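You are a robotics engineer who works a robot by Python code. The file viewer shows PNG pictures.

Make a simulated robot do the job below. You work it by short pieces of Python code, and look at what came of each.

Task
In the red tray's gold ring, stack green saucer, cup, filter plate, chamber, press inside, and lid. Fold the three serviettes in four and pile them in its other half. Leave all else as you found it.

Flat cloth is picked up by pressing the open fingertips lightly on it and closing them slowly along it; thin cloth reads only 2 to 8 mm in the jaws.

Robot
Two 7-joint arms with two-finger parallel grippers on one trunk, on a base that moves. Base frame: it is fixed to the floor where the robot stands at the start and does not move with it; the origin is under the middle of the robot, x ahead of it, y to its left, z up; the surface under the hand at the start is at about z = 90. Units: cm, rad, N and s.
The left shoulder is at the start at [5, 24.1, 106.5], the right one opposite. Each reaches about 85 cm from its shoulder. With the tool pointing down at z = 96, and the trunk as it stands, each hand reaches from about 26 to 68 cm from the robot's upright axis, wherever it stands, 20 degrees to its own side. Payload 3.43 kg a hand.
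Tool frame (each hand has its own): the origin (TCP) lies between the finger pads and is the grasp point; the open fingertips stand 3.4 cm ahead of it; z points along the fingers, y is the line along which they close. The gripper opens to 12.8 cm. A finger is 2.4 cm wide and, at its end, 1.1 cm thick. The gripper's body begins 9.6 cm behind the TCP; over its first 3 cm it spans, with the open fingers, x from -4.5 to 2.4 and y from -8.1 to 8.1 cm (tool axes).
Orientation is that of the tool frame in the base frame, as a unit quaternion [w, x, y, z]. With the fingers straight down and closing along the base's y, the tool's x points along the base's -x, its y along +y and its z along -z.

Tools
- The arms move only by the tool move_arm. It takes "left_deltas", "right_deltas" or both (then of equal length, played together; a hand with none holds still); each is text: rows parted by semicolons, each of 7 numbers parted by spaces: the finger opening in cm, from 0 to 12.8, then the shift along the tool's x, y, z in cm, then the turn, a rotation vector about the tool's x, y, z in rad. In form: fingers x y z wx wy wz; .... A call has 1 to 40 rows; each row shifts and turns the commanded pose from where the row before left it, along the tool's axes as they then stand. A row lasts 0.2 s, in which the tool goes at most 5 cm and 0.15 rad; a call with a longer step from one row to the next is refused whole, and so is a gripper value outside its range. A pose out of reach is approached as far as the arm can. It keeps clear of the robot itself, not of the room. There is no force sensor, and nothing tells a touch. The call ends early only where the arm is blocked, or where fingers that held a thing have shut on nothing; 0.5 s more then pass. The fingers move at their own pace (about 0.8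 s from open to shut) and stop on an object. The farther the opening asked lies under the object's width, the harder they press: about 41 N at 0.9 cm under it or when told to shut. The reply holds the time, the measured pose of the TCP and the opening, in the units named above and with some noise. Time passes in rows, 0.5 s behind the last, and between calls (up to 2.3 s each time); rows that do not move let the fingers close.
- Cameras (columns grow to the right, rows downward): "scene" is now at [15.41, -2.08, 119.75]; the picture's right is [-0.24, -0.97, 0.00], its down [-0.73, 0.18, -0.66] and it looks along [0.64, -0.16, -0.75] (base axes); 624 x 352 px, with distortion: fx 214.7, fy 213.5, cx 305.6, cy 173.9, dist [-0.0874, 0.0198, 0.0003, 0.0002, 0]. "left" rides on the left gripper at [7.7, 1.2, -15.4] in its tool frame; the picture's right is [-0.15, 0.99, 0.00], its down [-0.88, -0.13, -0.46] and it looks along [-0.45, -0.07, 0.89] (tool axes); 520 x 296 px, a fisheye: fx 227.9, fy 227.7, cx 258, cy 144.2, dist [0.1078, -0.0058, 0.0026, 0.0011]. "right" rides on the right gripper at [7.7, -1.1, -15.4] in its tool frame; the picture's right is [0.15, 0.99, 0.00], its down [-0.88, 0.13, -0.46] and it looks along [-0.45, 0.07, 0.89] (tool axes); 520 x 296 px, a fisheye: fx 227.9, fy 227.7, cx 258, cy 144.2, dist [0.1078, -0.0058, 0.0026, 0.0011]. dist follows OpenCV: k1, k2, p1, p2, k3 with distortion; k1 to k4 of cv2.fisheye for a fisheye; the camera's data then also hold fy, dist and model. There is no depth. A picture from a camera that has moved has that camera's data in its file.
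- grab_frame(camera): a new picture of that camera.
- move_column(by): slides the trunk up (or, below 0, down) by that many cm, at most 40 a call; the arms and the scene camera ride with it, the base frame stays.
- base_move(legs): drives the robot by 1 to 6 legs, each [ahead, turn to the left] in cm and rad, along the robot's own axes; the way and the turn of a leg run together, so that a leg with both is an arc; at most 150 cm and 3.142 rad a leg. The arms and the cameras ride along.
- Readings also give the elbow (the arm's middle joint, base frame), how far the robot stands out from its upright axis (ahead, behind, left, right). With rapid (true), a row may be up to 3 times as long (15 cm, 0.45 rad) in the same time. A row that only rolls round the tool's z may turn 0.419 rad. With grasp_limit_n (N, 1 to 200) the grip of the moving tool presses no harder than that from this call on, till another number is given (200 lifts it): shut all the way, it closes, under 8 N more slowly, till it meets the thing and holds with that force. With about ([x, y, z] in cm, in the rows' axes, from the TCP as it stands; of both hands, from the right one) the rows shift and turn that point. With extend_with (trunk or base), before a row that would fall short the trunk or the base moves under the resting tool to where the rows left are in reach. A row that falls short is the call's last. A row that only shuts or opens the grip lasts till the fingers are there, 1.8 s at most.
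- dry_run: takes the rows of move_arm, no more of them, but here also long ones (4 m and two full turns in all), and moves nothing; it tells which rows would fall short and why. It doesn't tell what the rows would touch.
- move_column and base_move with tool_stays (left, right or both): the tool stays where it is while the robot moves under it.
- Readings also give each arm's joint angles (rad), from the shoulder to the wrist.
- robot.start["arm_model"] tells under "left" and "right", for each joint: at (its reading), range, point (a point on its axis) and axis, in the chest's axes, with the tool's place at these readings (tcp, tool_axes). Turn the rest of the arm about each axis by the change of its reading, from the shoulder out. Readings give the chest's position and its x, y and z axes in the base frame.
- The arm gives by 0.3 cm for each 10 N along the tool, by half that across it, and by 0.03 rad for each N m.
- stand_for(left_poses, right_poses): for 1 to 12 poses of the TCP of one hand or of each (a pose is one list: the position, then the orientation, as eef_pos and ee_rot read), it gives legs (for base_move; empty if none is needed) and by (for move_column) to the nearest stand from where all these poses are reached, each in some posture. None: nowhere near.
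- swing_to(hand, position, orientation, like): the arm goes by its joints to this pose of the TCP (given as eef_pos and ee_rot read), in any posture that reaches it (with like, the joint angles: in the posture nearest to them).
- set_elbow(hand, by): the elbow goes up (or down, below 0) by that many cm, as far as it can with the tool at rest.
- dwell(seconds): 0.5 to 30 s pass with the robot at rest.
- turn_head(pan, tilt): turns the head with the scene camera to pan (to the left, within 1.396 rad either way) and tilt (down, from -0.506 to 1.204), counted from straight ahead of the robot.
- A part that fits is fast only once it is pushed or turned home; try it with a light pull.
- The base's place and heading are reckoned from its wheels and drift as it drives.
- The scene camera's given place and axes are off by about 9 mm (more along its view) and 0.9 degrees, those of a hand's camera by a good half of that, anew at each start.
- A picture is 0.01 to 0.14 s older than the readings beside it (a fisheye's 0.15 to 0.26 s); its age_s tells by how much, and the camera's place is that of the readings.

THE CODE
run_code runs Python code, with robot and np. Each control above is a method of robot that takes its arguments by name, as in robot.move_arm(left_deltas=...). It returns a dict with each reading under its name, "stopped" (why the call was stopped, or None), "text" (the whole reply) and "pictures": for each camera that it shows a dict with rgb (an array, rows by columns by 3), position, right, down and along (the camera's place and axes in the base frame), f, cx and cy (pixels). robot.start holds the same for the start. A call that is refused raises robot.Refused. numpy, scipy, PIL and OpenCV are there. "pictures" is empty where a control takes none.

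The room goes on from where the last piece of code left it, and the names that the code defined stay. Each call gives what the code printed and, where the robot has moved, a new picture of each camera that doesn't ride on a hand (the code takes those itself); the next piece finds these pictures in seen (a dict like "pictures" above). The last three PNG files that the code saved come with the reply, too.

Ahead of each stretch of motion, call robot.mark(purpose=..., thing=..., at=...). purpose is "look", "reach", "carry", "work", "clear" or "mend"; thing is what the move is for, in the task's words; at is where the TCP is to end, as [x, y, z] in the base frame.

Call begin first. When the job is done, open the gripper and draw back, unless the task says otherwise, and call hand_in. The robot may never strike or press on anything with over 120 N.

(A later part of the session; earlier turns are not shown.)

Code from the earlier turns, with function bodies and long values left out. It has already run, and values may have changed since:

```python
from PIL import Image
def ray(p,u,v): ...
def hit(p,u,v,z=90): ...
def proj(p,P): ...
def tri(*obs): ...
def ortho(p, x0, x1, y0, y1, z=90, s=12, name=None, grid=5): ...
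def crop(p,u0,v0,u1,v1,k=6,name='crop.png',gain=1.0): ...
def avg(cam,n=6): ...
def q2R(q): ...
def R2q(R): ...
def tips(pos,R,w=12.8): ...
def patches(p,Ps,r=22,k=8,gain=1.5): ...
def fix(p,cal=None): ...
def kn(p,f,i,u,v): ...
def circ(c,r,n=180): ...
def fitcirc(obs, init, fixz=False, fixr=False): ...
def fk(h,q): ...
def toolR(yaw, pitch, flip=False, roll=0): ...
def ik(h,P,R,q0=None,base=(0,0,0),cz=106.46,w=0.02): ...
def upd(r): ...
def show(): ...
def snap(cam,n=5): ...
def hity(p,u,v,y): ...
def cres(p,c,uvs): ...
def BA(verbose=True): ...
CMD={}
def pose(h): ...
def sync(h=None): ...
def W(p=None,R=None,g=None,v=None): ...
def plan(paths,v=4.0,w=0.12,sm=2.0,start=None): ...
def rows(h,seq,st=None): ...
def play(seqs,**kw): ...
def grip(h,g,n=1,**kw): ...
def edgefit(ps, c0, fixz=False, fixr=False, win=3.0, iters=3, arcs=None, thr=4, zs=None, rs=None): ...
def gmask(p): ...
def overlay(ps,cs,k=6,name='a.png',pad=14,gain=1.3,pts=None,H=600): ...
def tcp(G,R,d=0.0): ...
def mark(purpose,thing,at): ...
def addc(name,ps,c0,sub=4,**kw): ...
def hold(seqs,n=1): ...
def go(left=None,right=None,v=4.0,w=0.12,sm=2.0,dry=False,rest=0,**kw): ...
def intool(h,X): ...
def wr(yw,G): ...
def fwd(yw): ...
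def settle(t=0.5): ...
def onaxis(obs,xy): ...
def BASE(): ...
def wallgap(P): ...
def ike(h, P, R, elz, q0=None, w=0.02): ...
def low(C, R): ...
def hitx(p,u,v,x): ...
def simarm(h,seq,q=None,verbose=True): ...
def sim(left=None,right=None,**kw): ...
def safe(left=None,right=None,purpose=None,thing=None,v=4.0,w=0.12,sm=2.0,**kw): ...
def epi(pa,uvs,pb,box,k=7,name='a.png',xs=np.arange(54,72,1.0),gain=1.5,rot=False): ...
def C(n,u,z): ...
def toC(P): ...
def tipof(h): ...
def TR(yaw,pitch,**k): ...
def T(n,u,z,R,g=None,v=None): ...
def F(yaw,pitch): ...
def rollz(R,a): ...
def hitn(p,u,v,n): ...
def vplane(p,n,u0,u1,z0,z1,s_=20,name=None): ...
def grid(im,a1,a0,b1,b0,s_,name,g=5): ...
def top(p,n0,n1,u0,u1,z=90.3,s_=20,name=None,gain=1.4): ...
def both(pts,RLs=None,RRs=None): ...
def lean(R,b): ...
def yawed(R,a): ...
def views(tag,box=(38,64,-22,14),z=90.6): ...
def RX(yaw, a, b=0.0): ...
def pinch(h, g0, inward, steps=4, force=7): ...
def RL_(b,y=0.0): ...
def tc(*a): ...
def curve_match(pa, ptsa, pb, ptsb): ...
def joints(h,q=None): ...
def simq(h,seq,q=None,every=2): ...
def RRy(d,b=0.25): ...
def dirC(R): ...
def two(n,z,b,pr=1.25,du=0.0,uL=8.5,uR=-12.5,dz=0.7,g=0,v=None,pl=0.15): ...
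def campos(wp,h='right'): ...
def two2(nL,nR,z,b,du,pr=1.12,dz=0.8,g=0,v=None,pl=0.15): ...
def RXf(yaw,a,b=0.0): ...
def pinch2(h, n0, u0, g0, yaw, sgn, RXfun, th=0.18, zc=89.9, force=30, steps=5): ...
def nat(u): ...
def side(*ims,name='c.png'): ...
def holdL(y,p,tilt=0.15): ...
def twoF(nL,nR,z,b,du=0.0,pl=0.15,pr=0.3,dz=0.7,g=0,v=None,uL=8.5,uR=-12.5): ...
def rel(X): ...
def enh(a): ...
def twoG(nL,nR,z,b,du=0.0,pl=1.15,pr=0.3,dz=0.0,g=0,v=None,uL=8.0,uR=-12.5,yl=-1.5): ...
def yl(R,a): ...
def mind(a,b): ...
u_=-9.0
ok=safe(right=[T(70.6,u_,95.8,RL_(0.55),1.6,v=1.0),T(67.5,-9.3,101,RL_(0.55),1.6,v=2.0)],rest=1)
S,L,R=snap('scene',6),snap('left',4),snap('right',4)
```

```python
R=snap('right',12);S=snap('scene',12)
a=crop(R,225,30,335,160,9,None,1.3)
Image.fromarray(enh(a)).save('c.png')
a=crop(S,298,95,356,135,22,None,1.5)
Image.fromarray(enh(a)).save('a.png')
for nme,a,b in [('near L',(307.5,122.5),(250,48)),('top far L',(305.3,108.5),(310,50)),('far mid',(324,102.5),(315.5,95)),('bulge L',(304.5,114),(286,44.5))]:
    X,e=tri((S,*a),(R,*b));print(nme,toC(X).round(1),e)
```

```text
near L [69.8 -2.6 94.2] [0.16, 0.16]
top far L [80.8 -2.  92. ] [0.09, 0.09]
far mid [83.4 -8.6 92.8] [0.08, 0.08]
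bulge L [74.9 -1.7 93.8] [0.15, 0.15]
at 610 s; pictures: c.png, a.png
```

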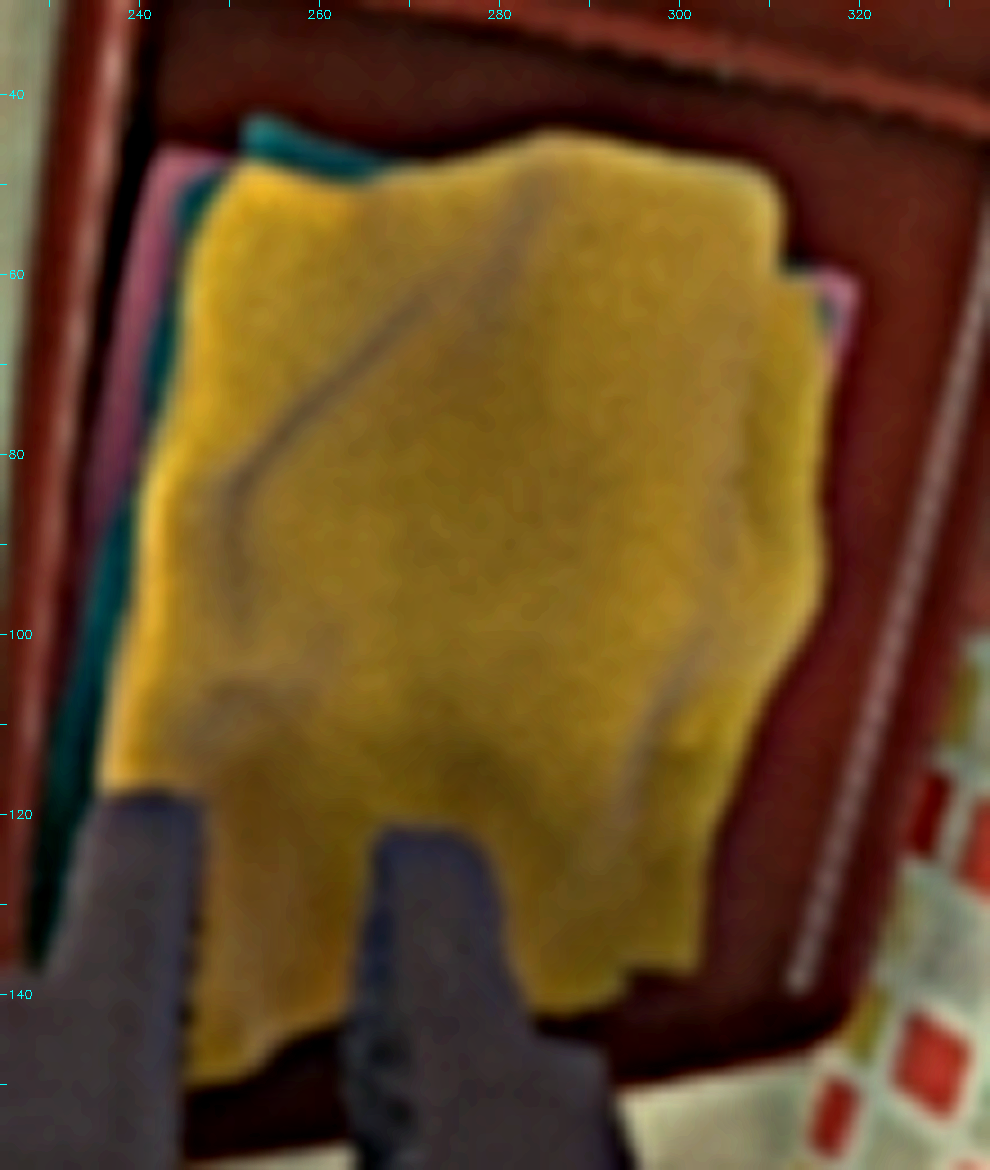

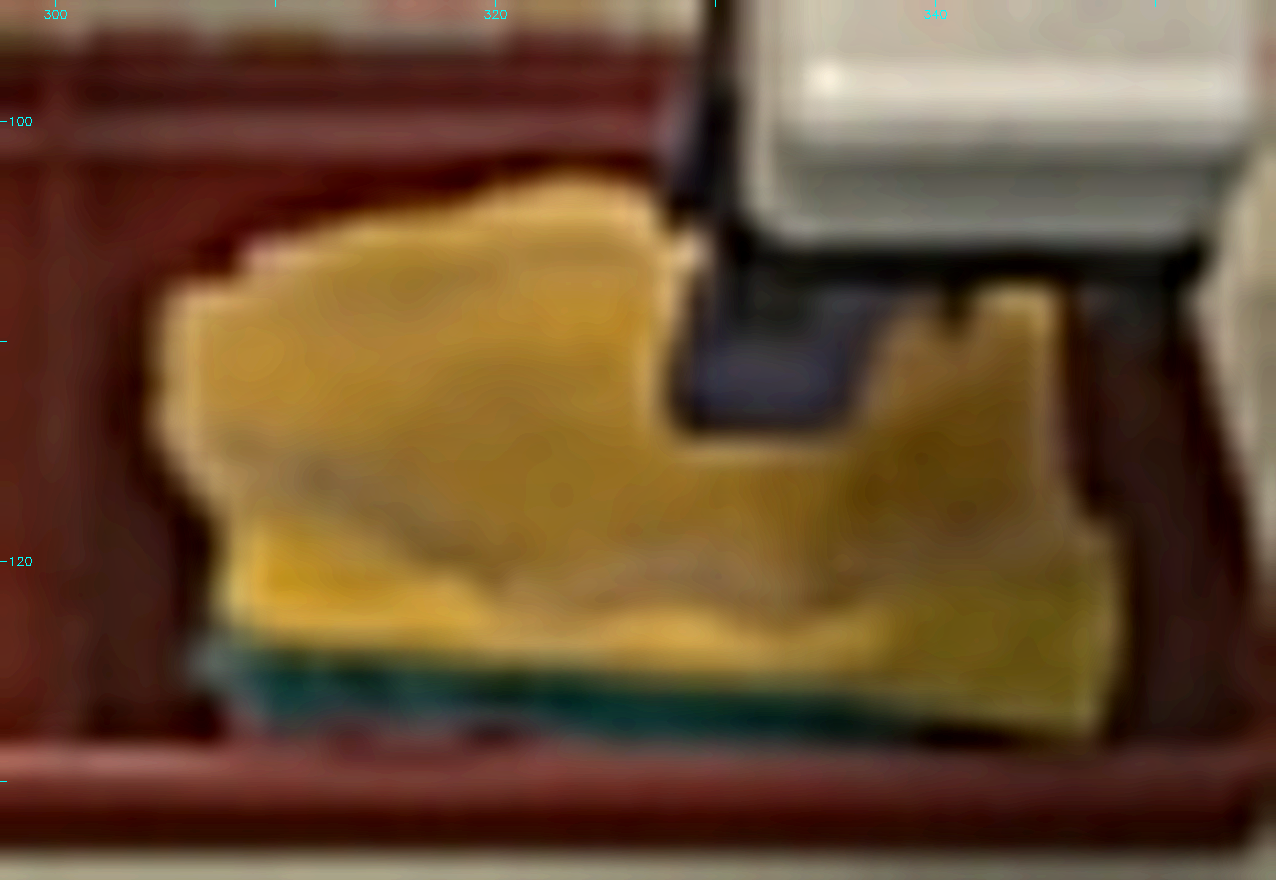

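```python
Rprev=R
RLft=CMD['left'][1]
ok=safe(left=[T(54,28,107,RLft,8)],right=[T(55,-19,107,RL_(0.55),8)],purpose='clear',thing='hands',rest=1)
print(ok,toC(tipof('right')),toC(tipof('left')))
S,L,R=snap('scene',12),snap('left',6),snap('right',6)
crop(S,235,60,370,145,12,'a.png',1.5)
Image.fromarray(np.hstack([crop(p,0,0,520,296,2,None,1.3)[:,:1000] for p in (L,R)])).save('c.png')
Image.fromarray(top(S,64,94,-22,22,92.5,28)).save('b.png')
```

```text
left maxerr 0.01 gap min 9.6 end 9.6 elbow [ 37.  41. 134.] q [ 2.12  0.83 -2.11  1.39  2.14 -1.37  2.27] margins [0.85 0.97 0.46 0.94 0.67 0.64 0.73]
right maxerr 0.02 gap min 88.3 end 100.3 elbow [ 27. -50. 133.] q [ 2.05  0.79 -1.91  1.98 -1.78  1.23 -0.34] margins [0.92 0.75 0.65 0.54 1.06 0.78 2.56]
7 rows: every row is in reach
left n 8 at [ 64.28  19.8  110.17] err [ 0.02  0.05 -0.12] rot err 0.008 w 7.98 elbow [37.4, 40.7, 133.5]
right n 8 at [ 57.31 -27.59 110.09] err [-0.02 -0.03  0.19] rot err 0.004 w 8.02 elbow [26.7, -49.4, 133.1]
True [ 54.98274636 -19.04391564 107.18897286] [ 54.00706301  28.03358283 106.88052752]
at 612 s; pictures: scene, a.png, c.png, b.png
```

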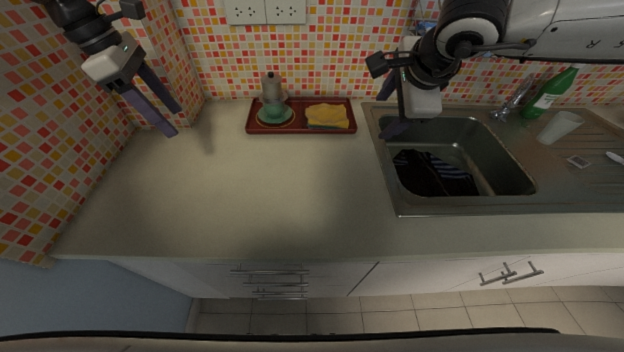

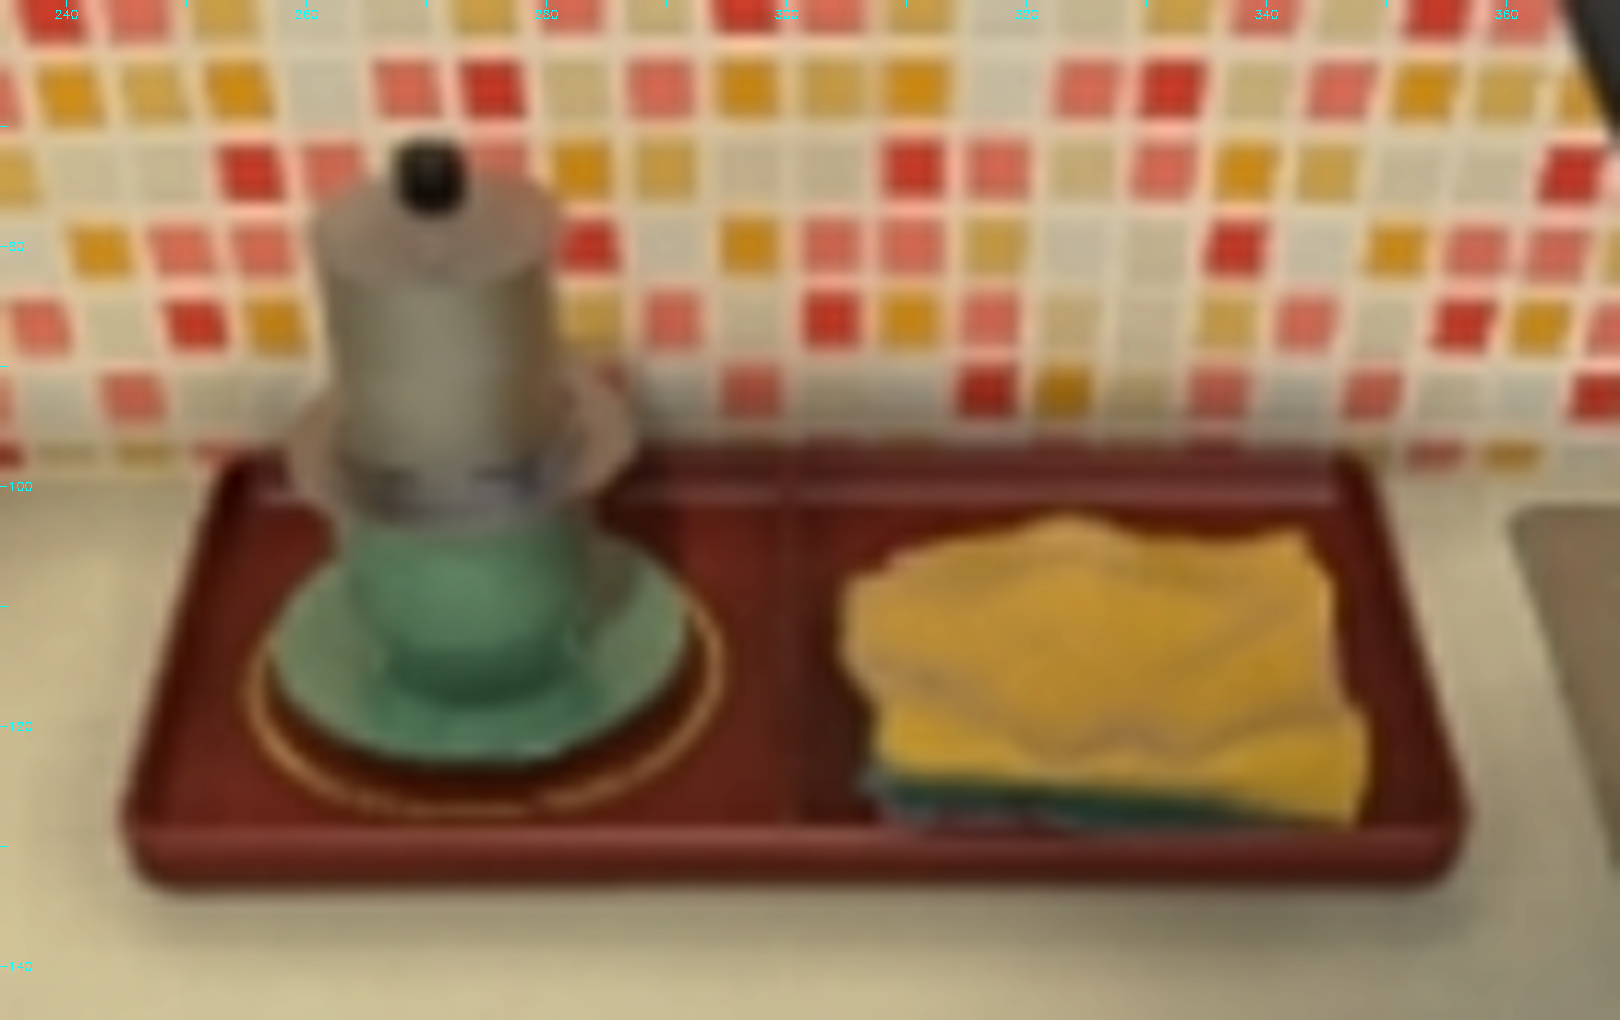

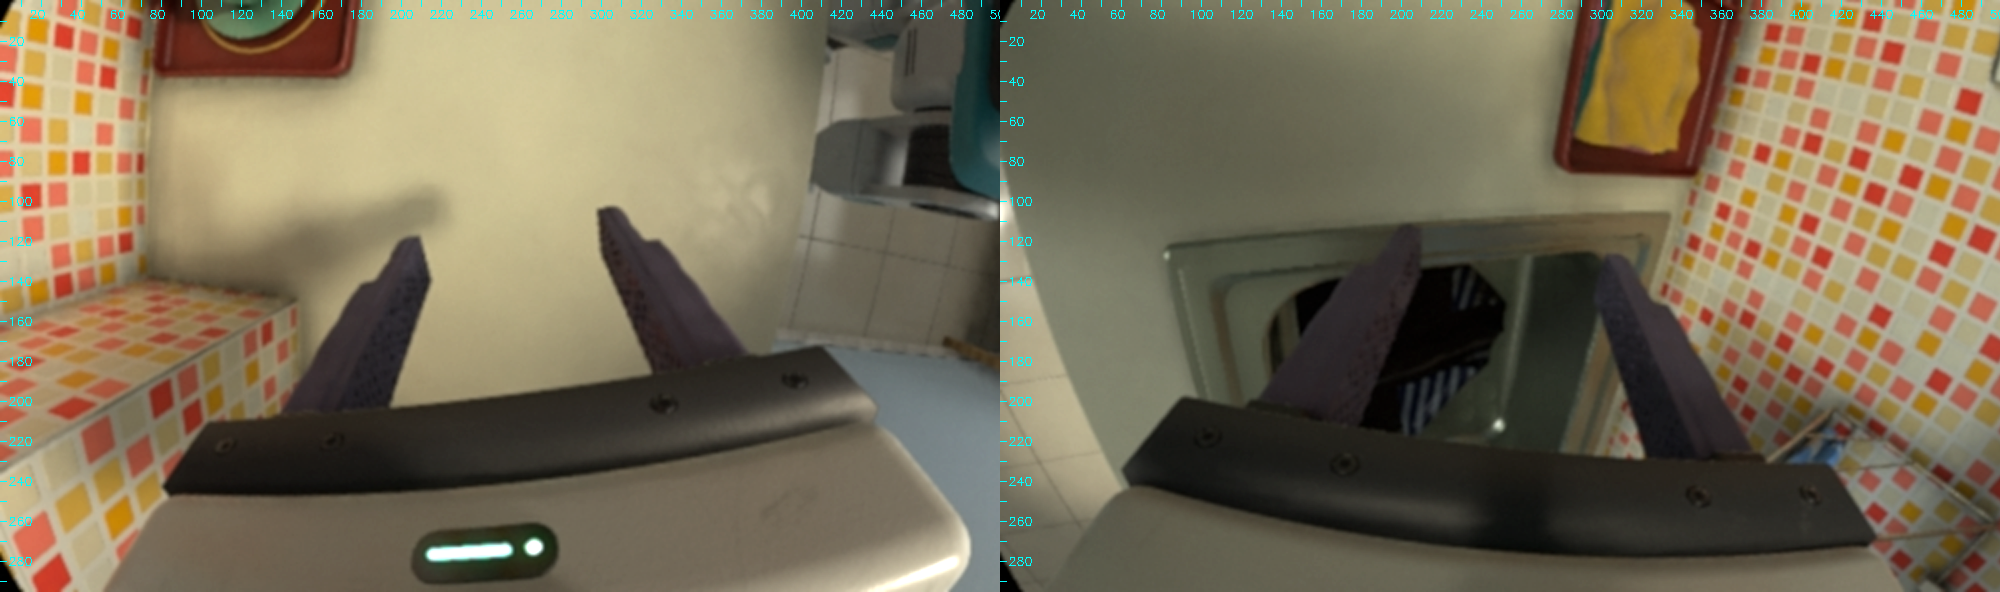

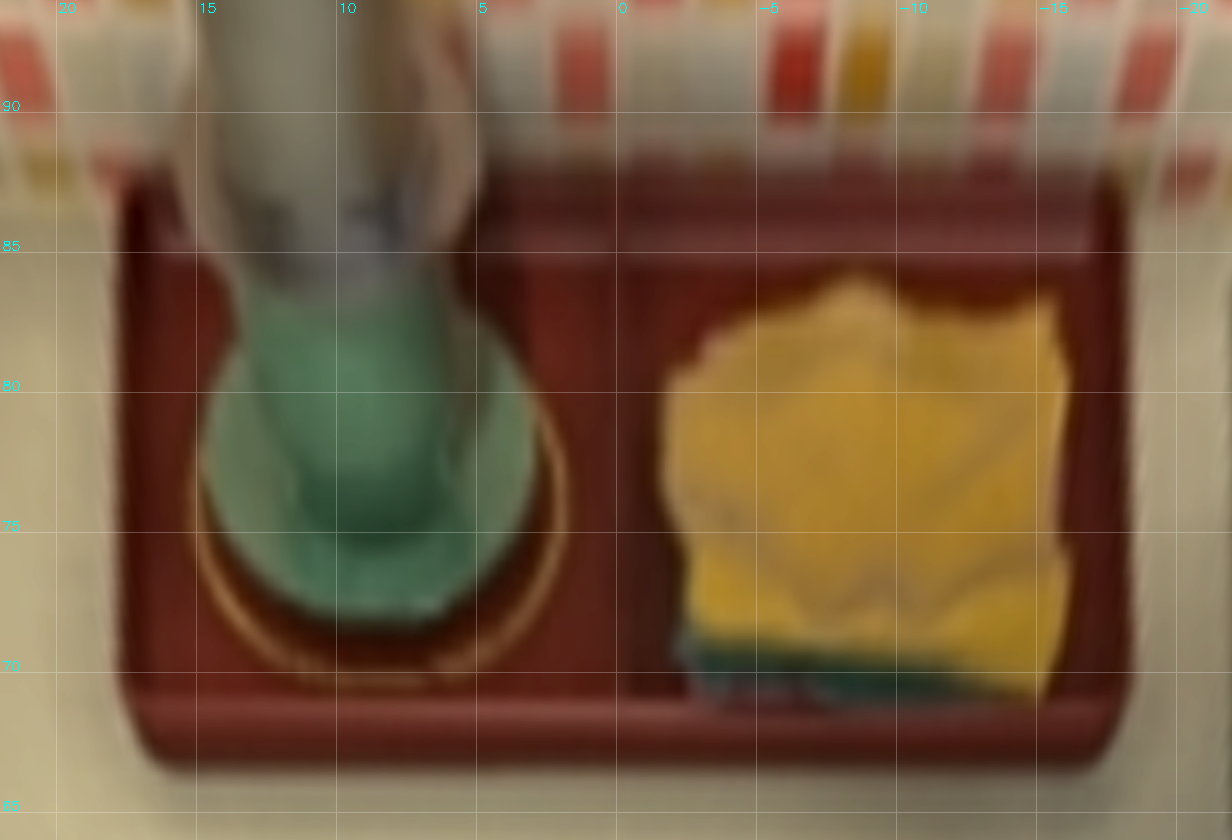

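```python
R=snap('right',12)
crop(R,270,0,370,95,11,'c.png',1.4)
for nme,a,b in [('near R',(347.3,128),(287.5,68.5)),('far R',(343.2,103.8),(339,74.5)),('far mid',(324,102.5),(349,36))]:
    X,e=tri((S,*a),(R,*b));print(nme,toC(X).round(1),e)
Image.fromarray(np.hstack([top(p,64,94,-22,6,93,28) for p in (S,R)])).save('b.png')
```

```text
near R [ 70.4 -15.7  91.5] [0.16, 0.16]
far R [ 84.1 -15.9  91.9] [0.03, 0.03]
far mid [79.8 -8.2 95.2] [0.07, 0.07]
at 612 s; pictures: c.png, b.png
```

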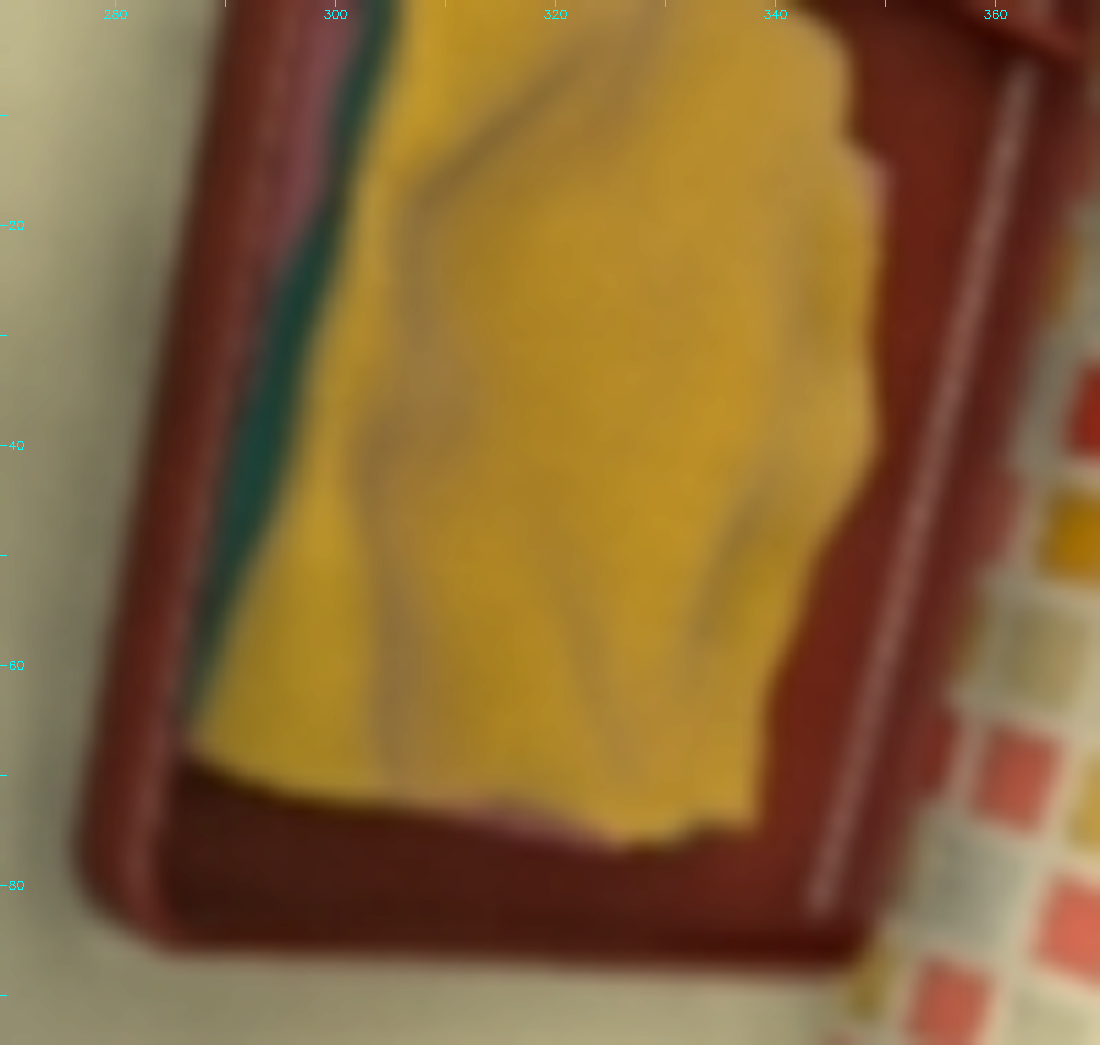

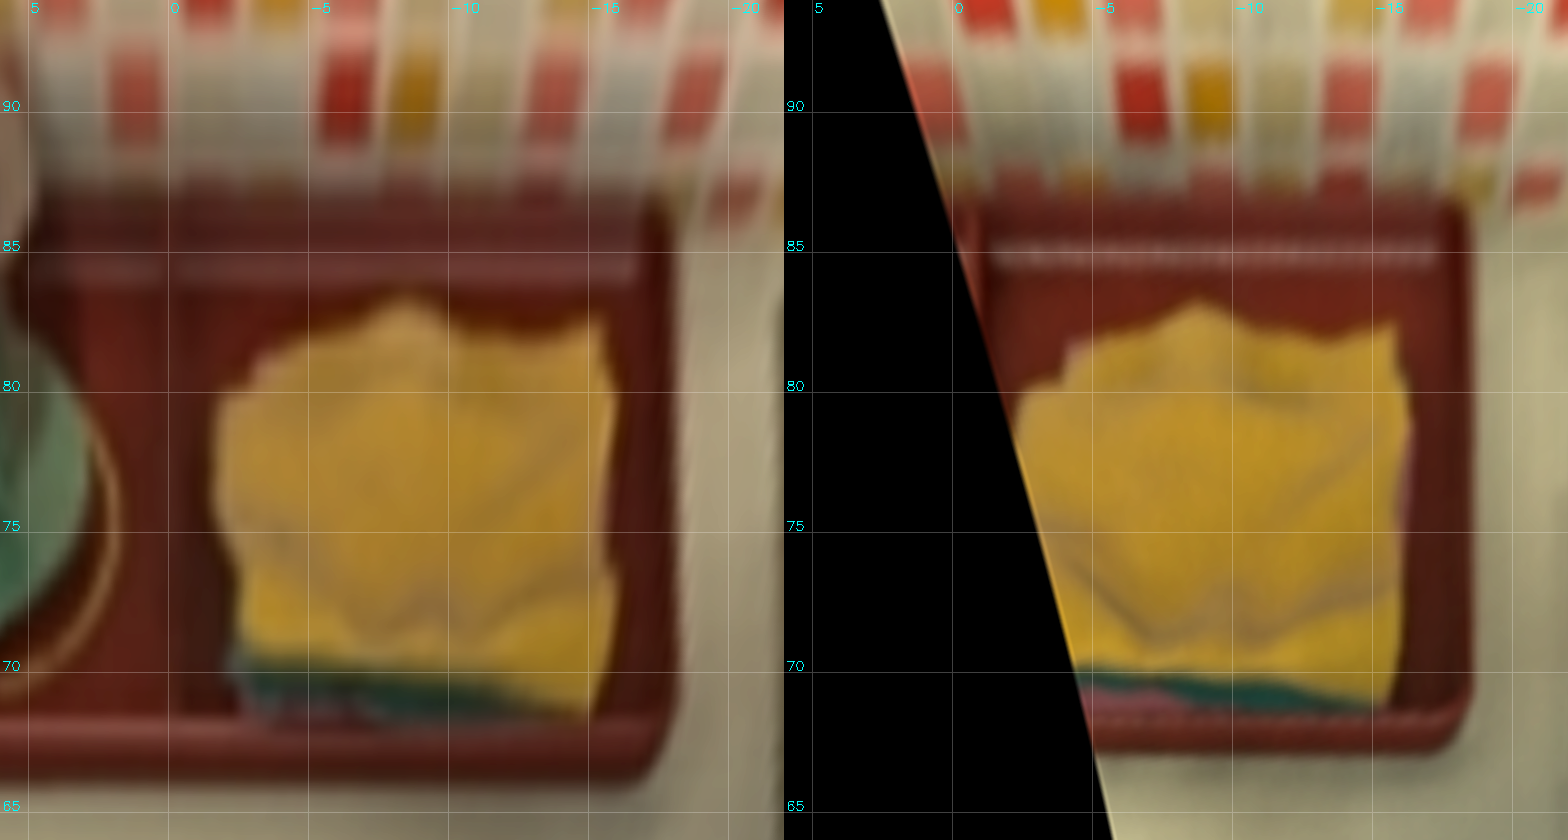

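Request:
hand_in()

```text
Handed in.
```

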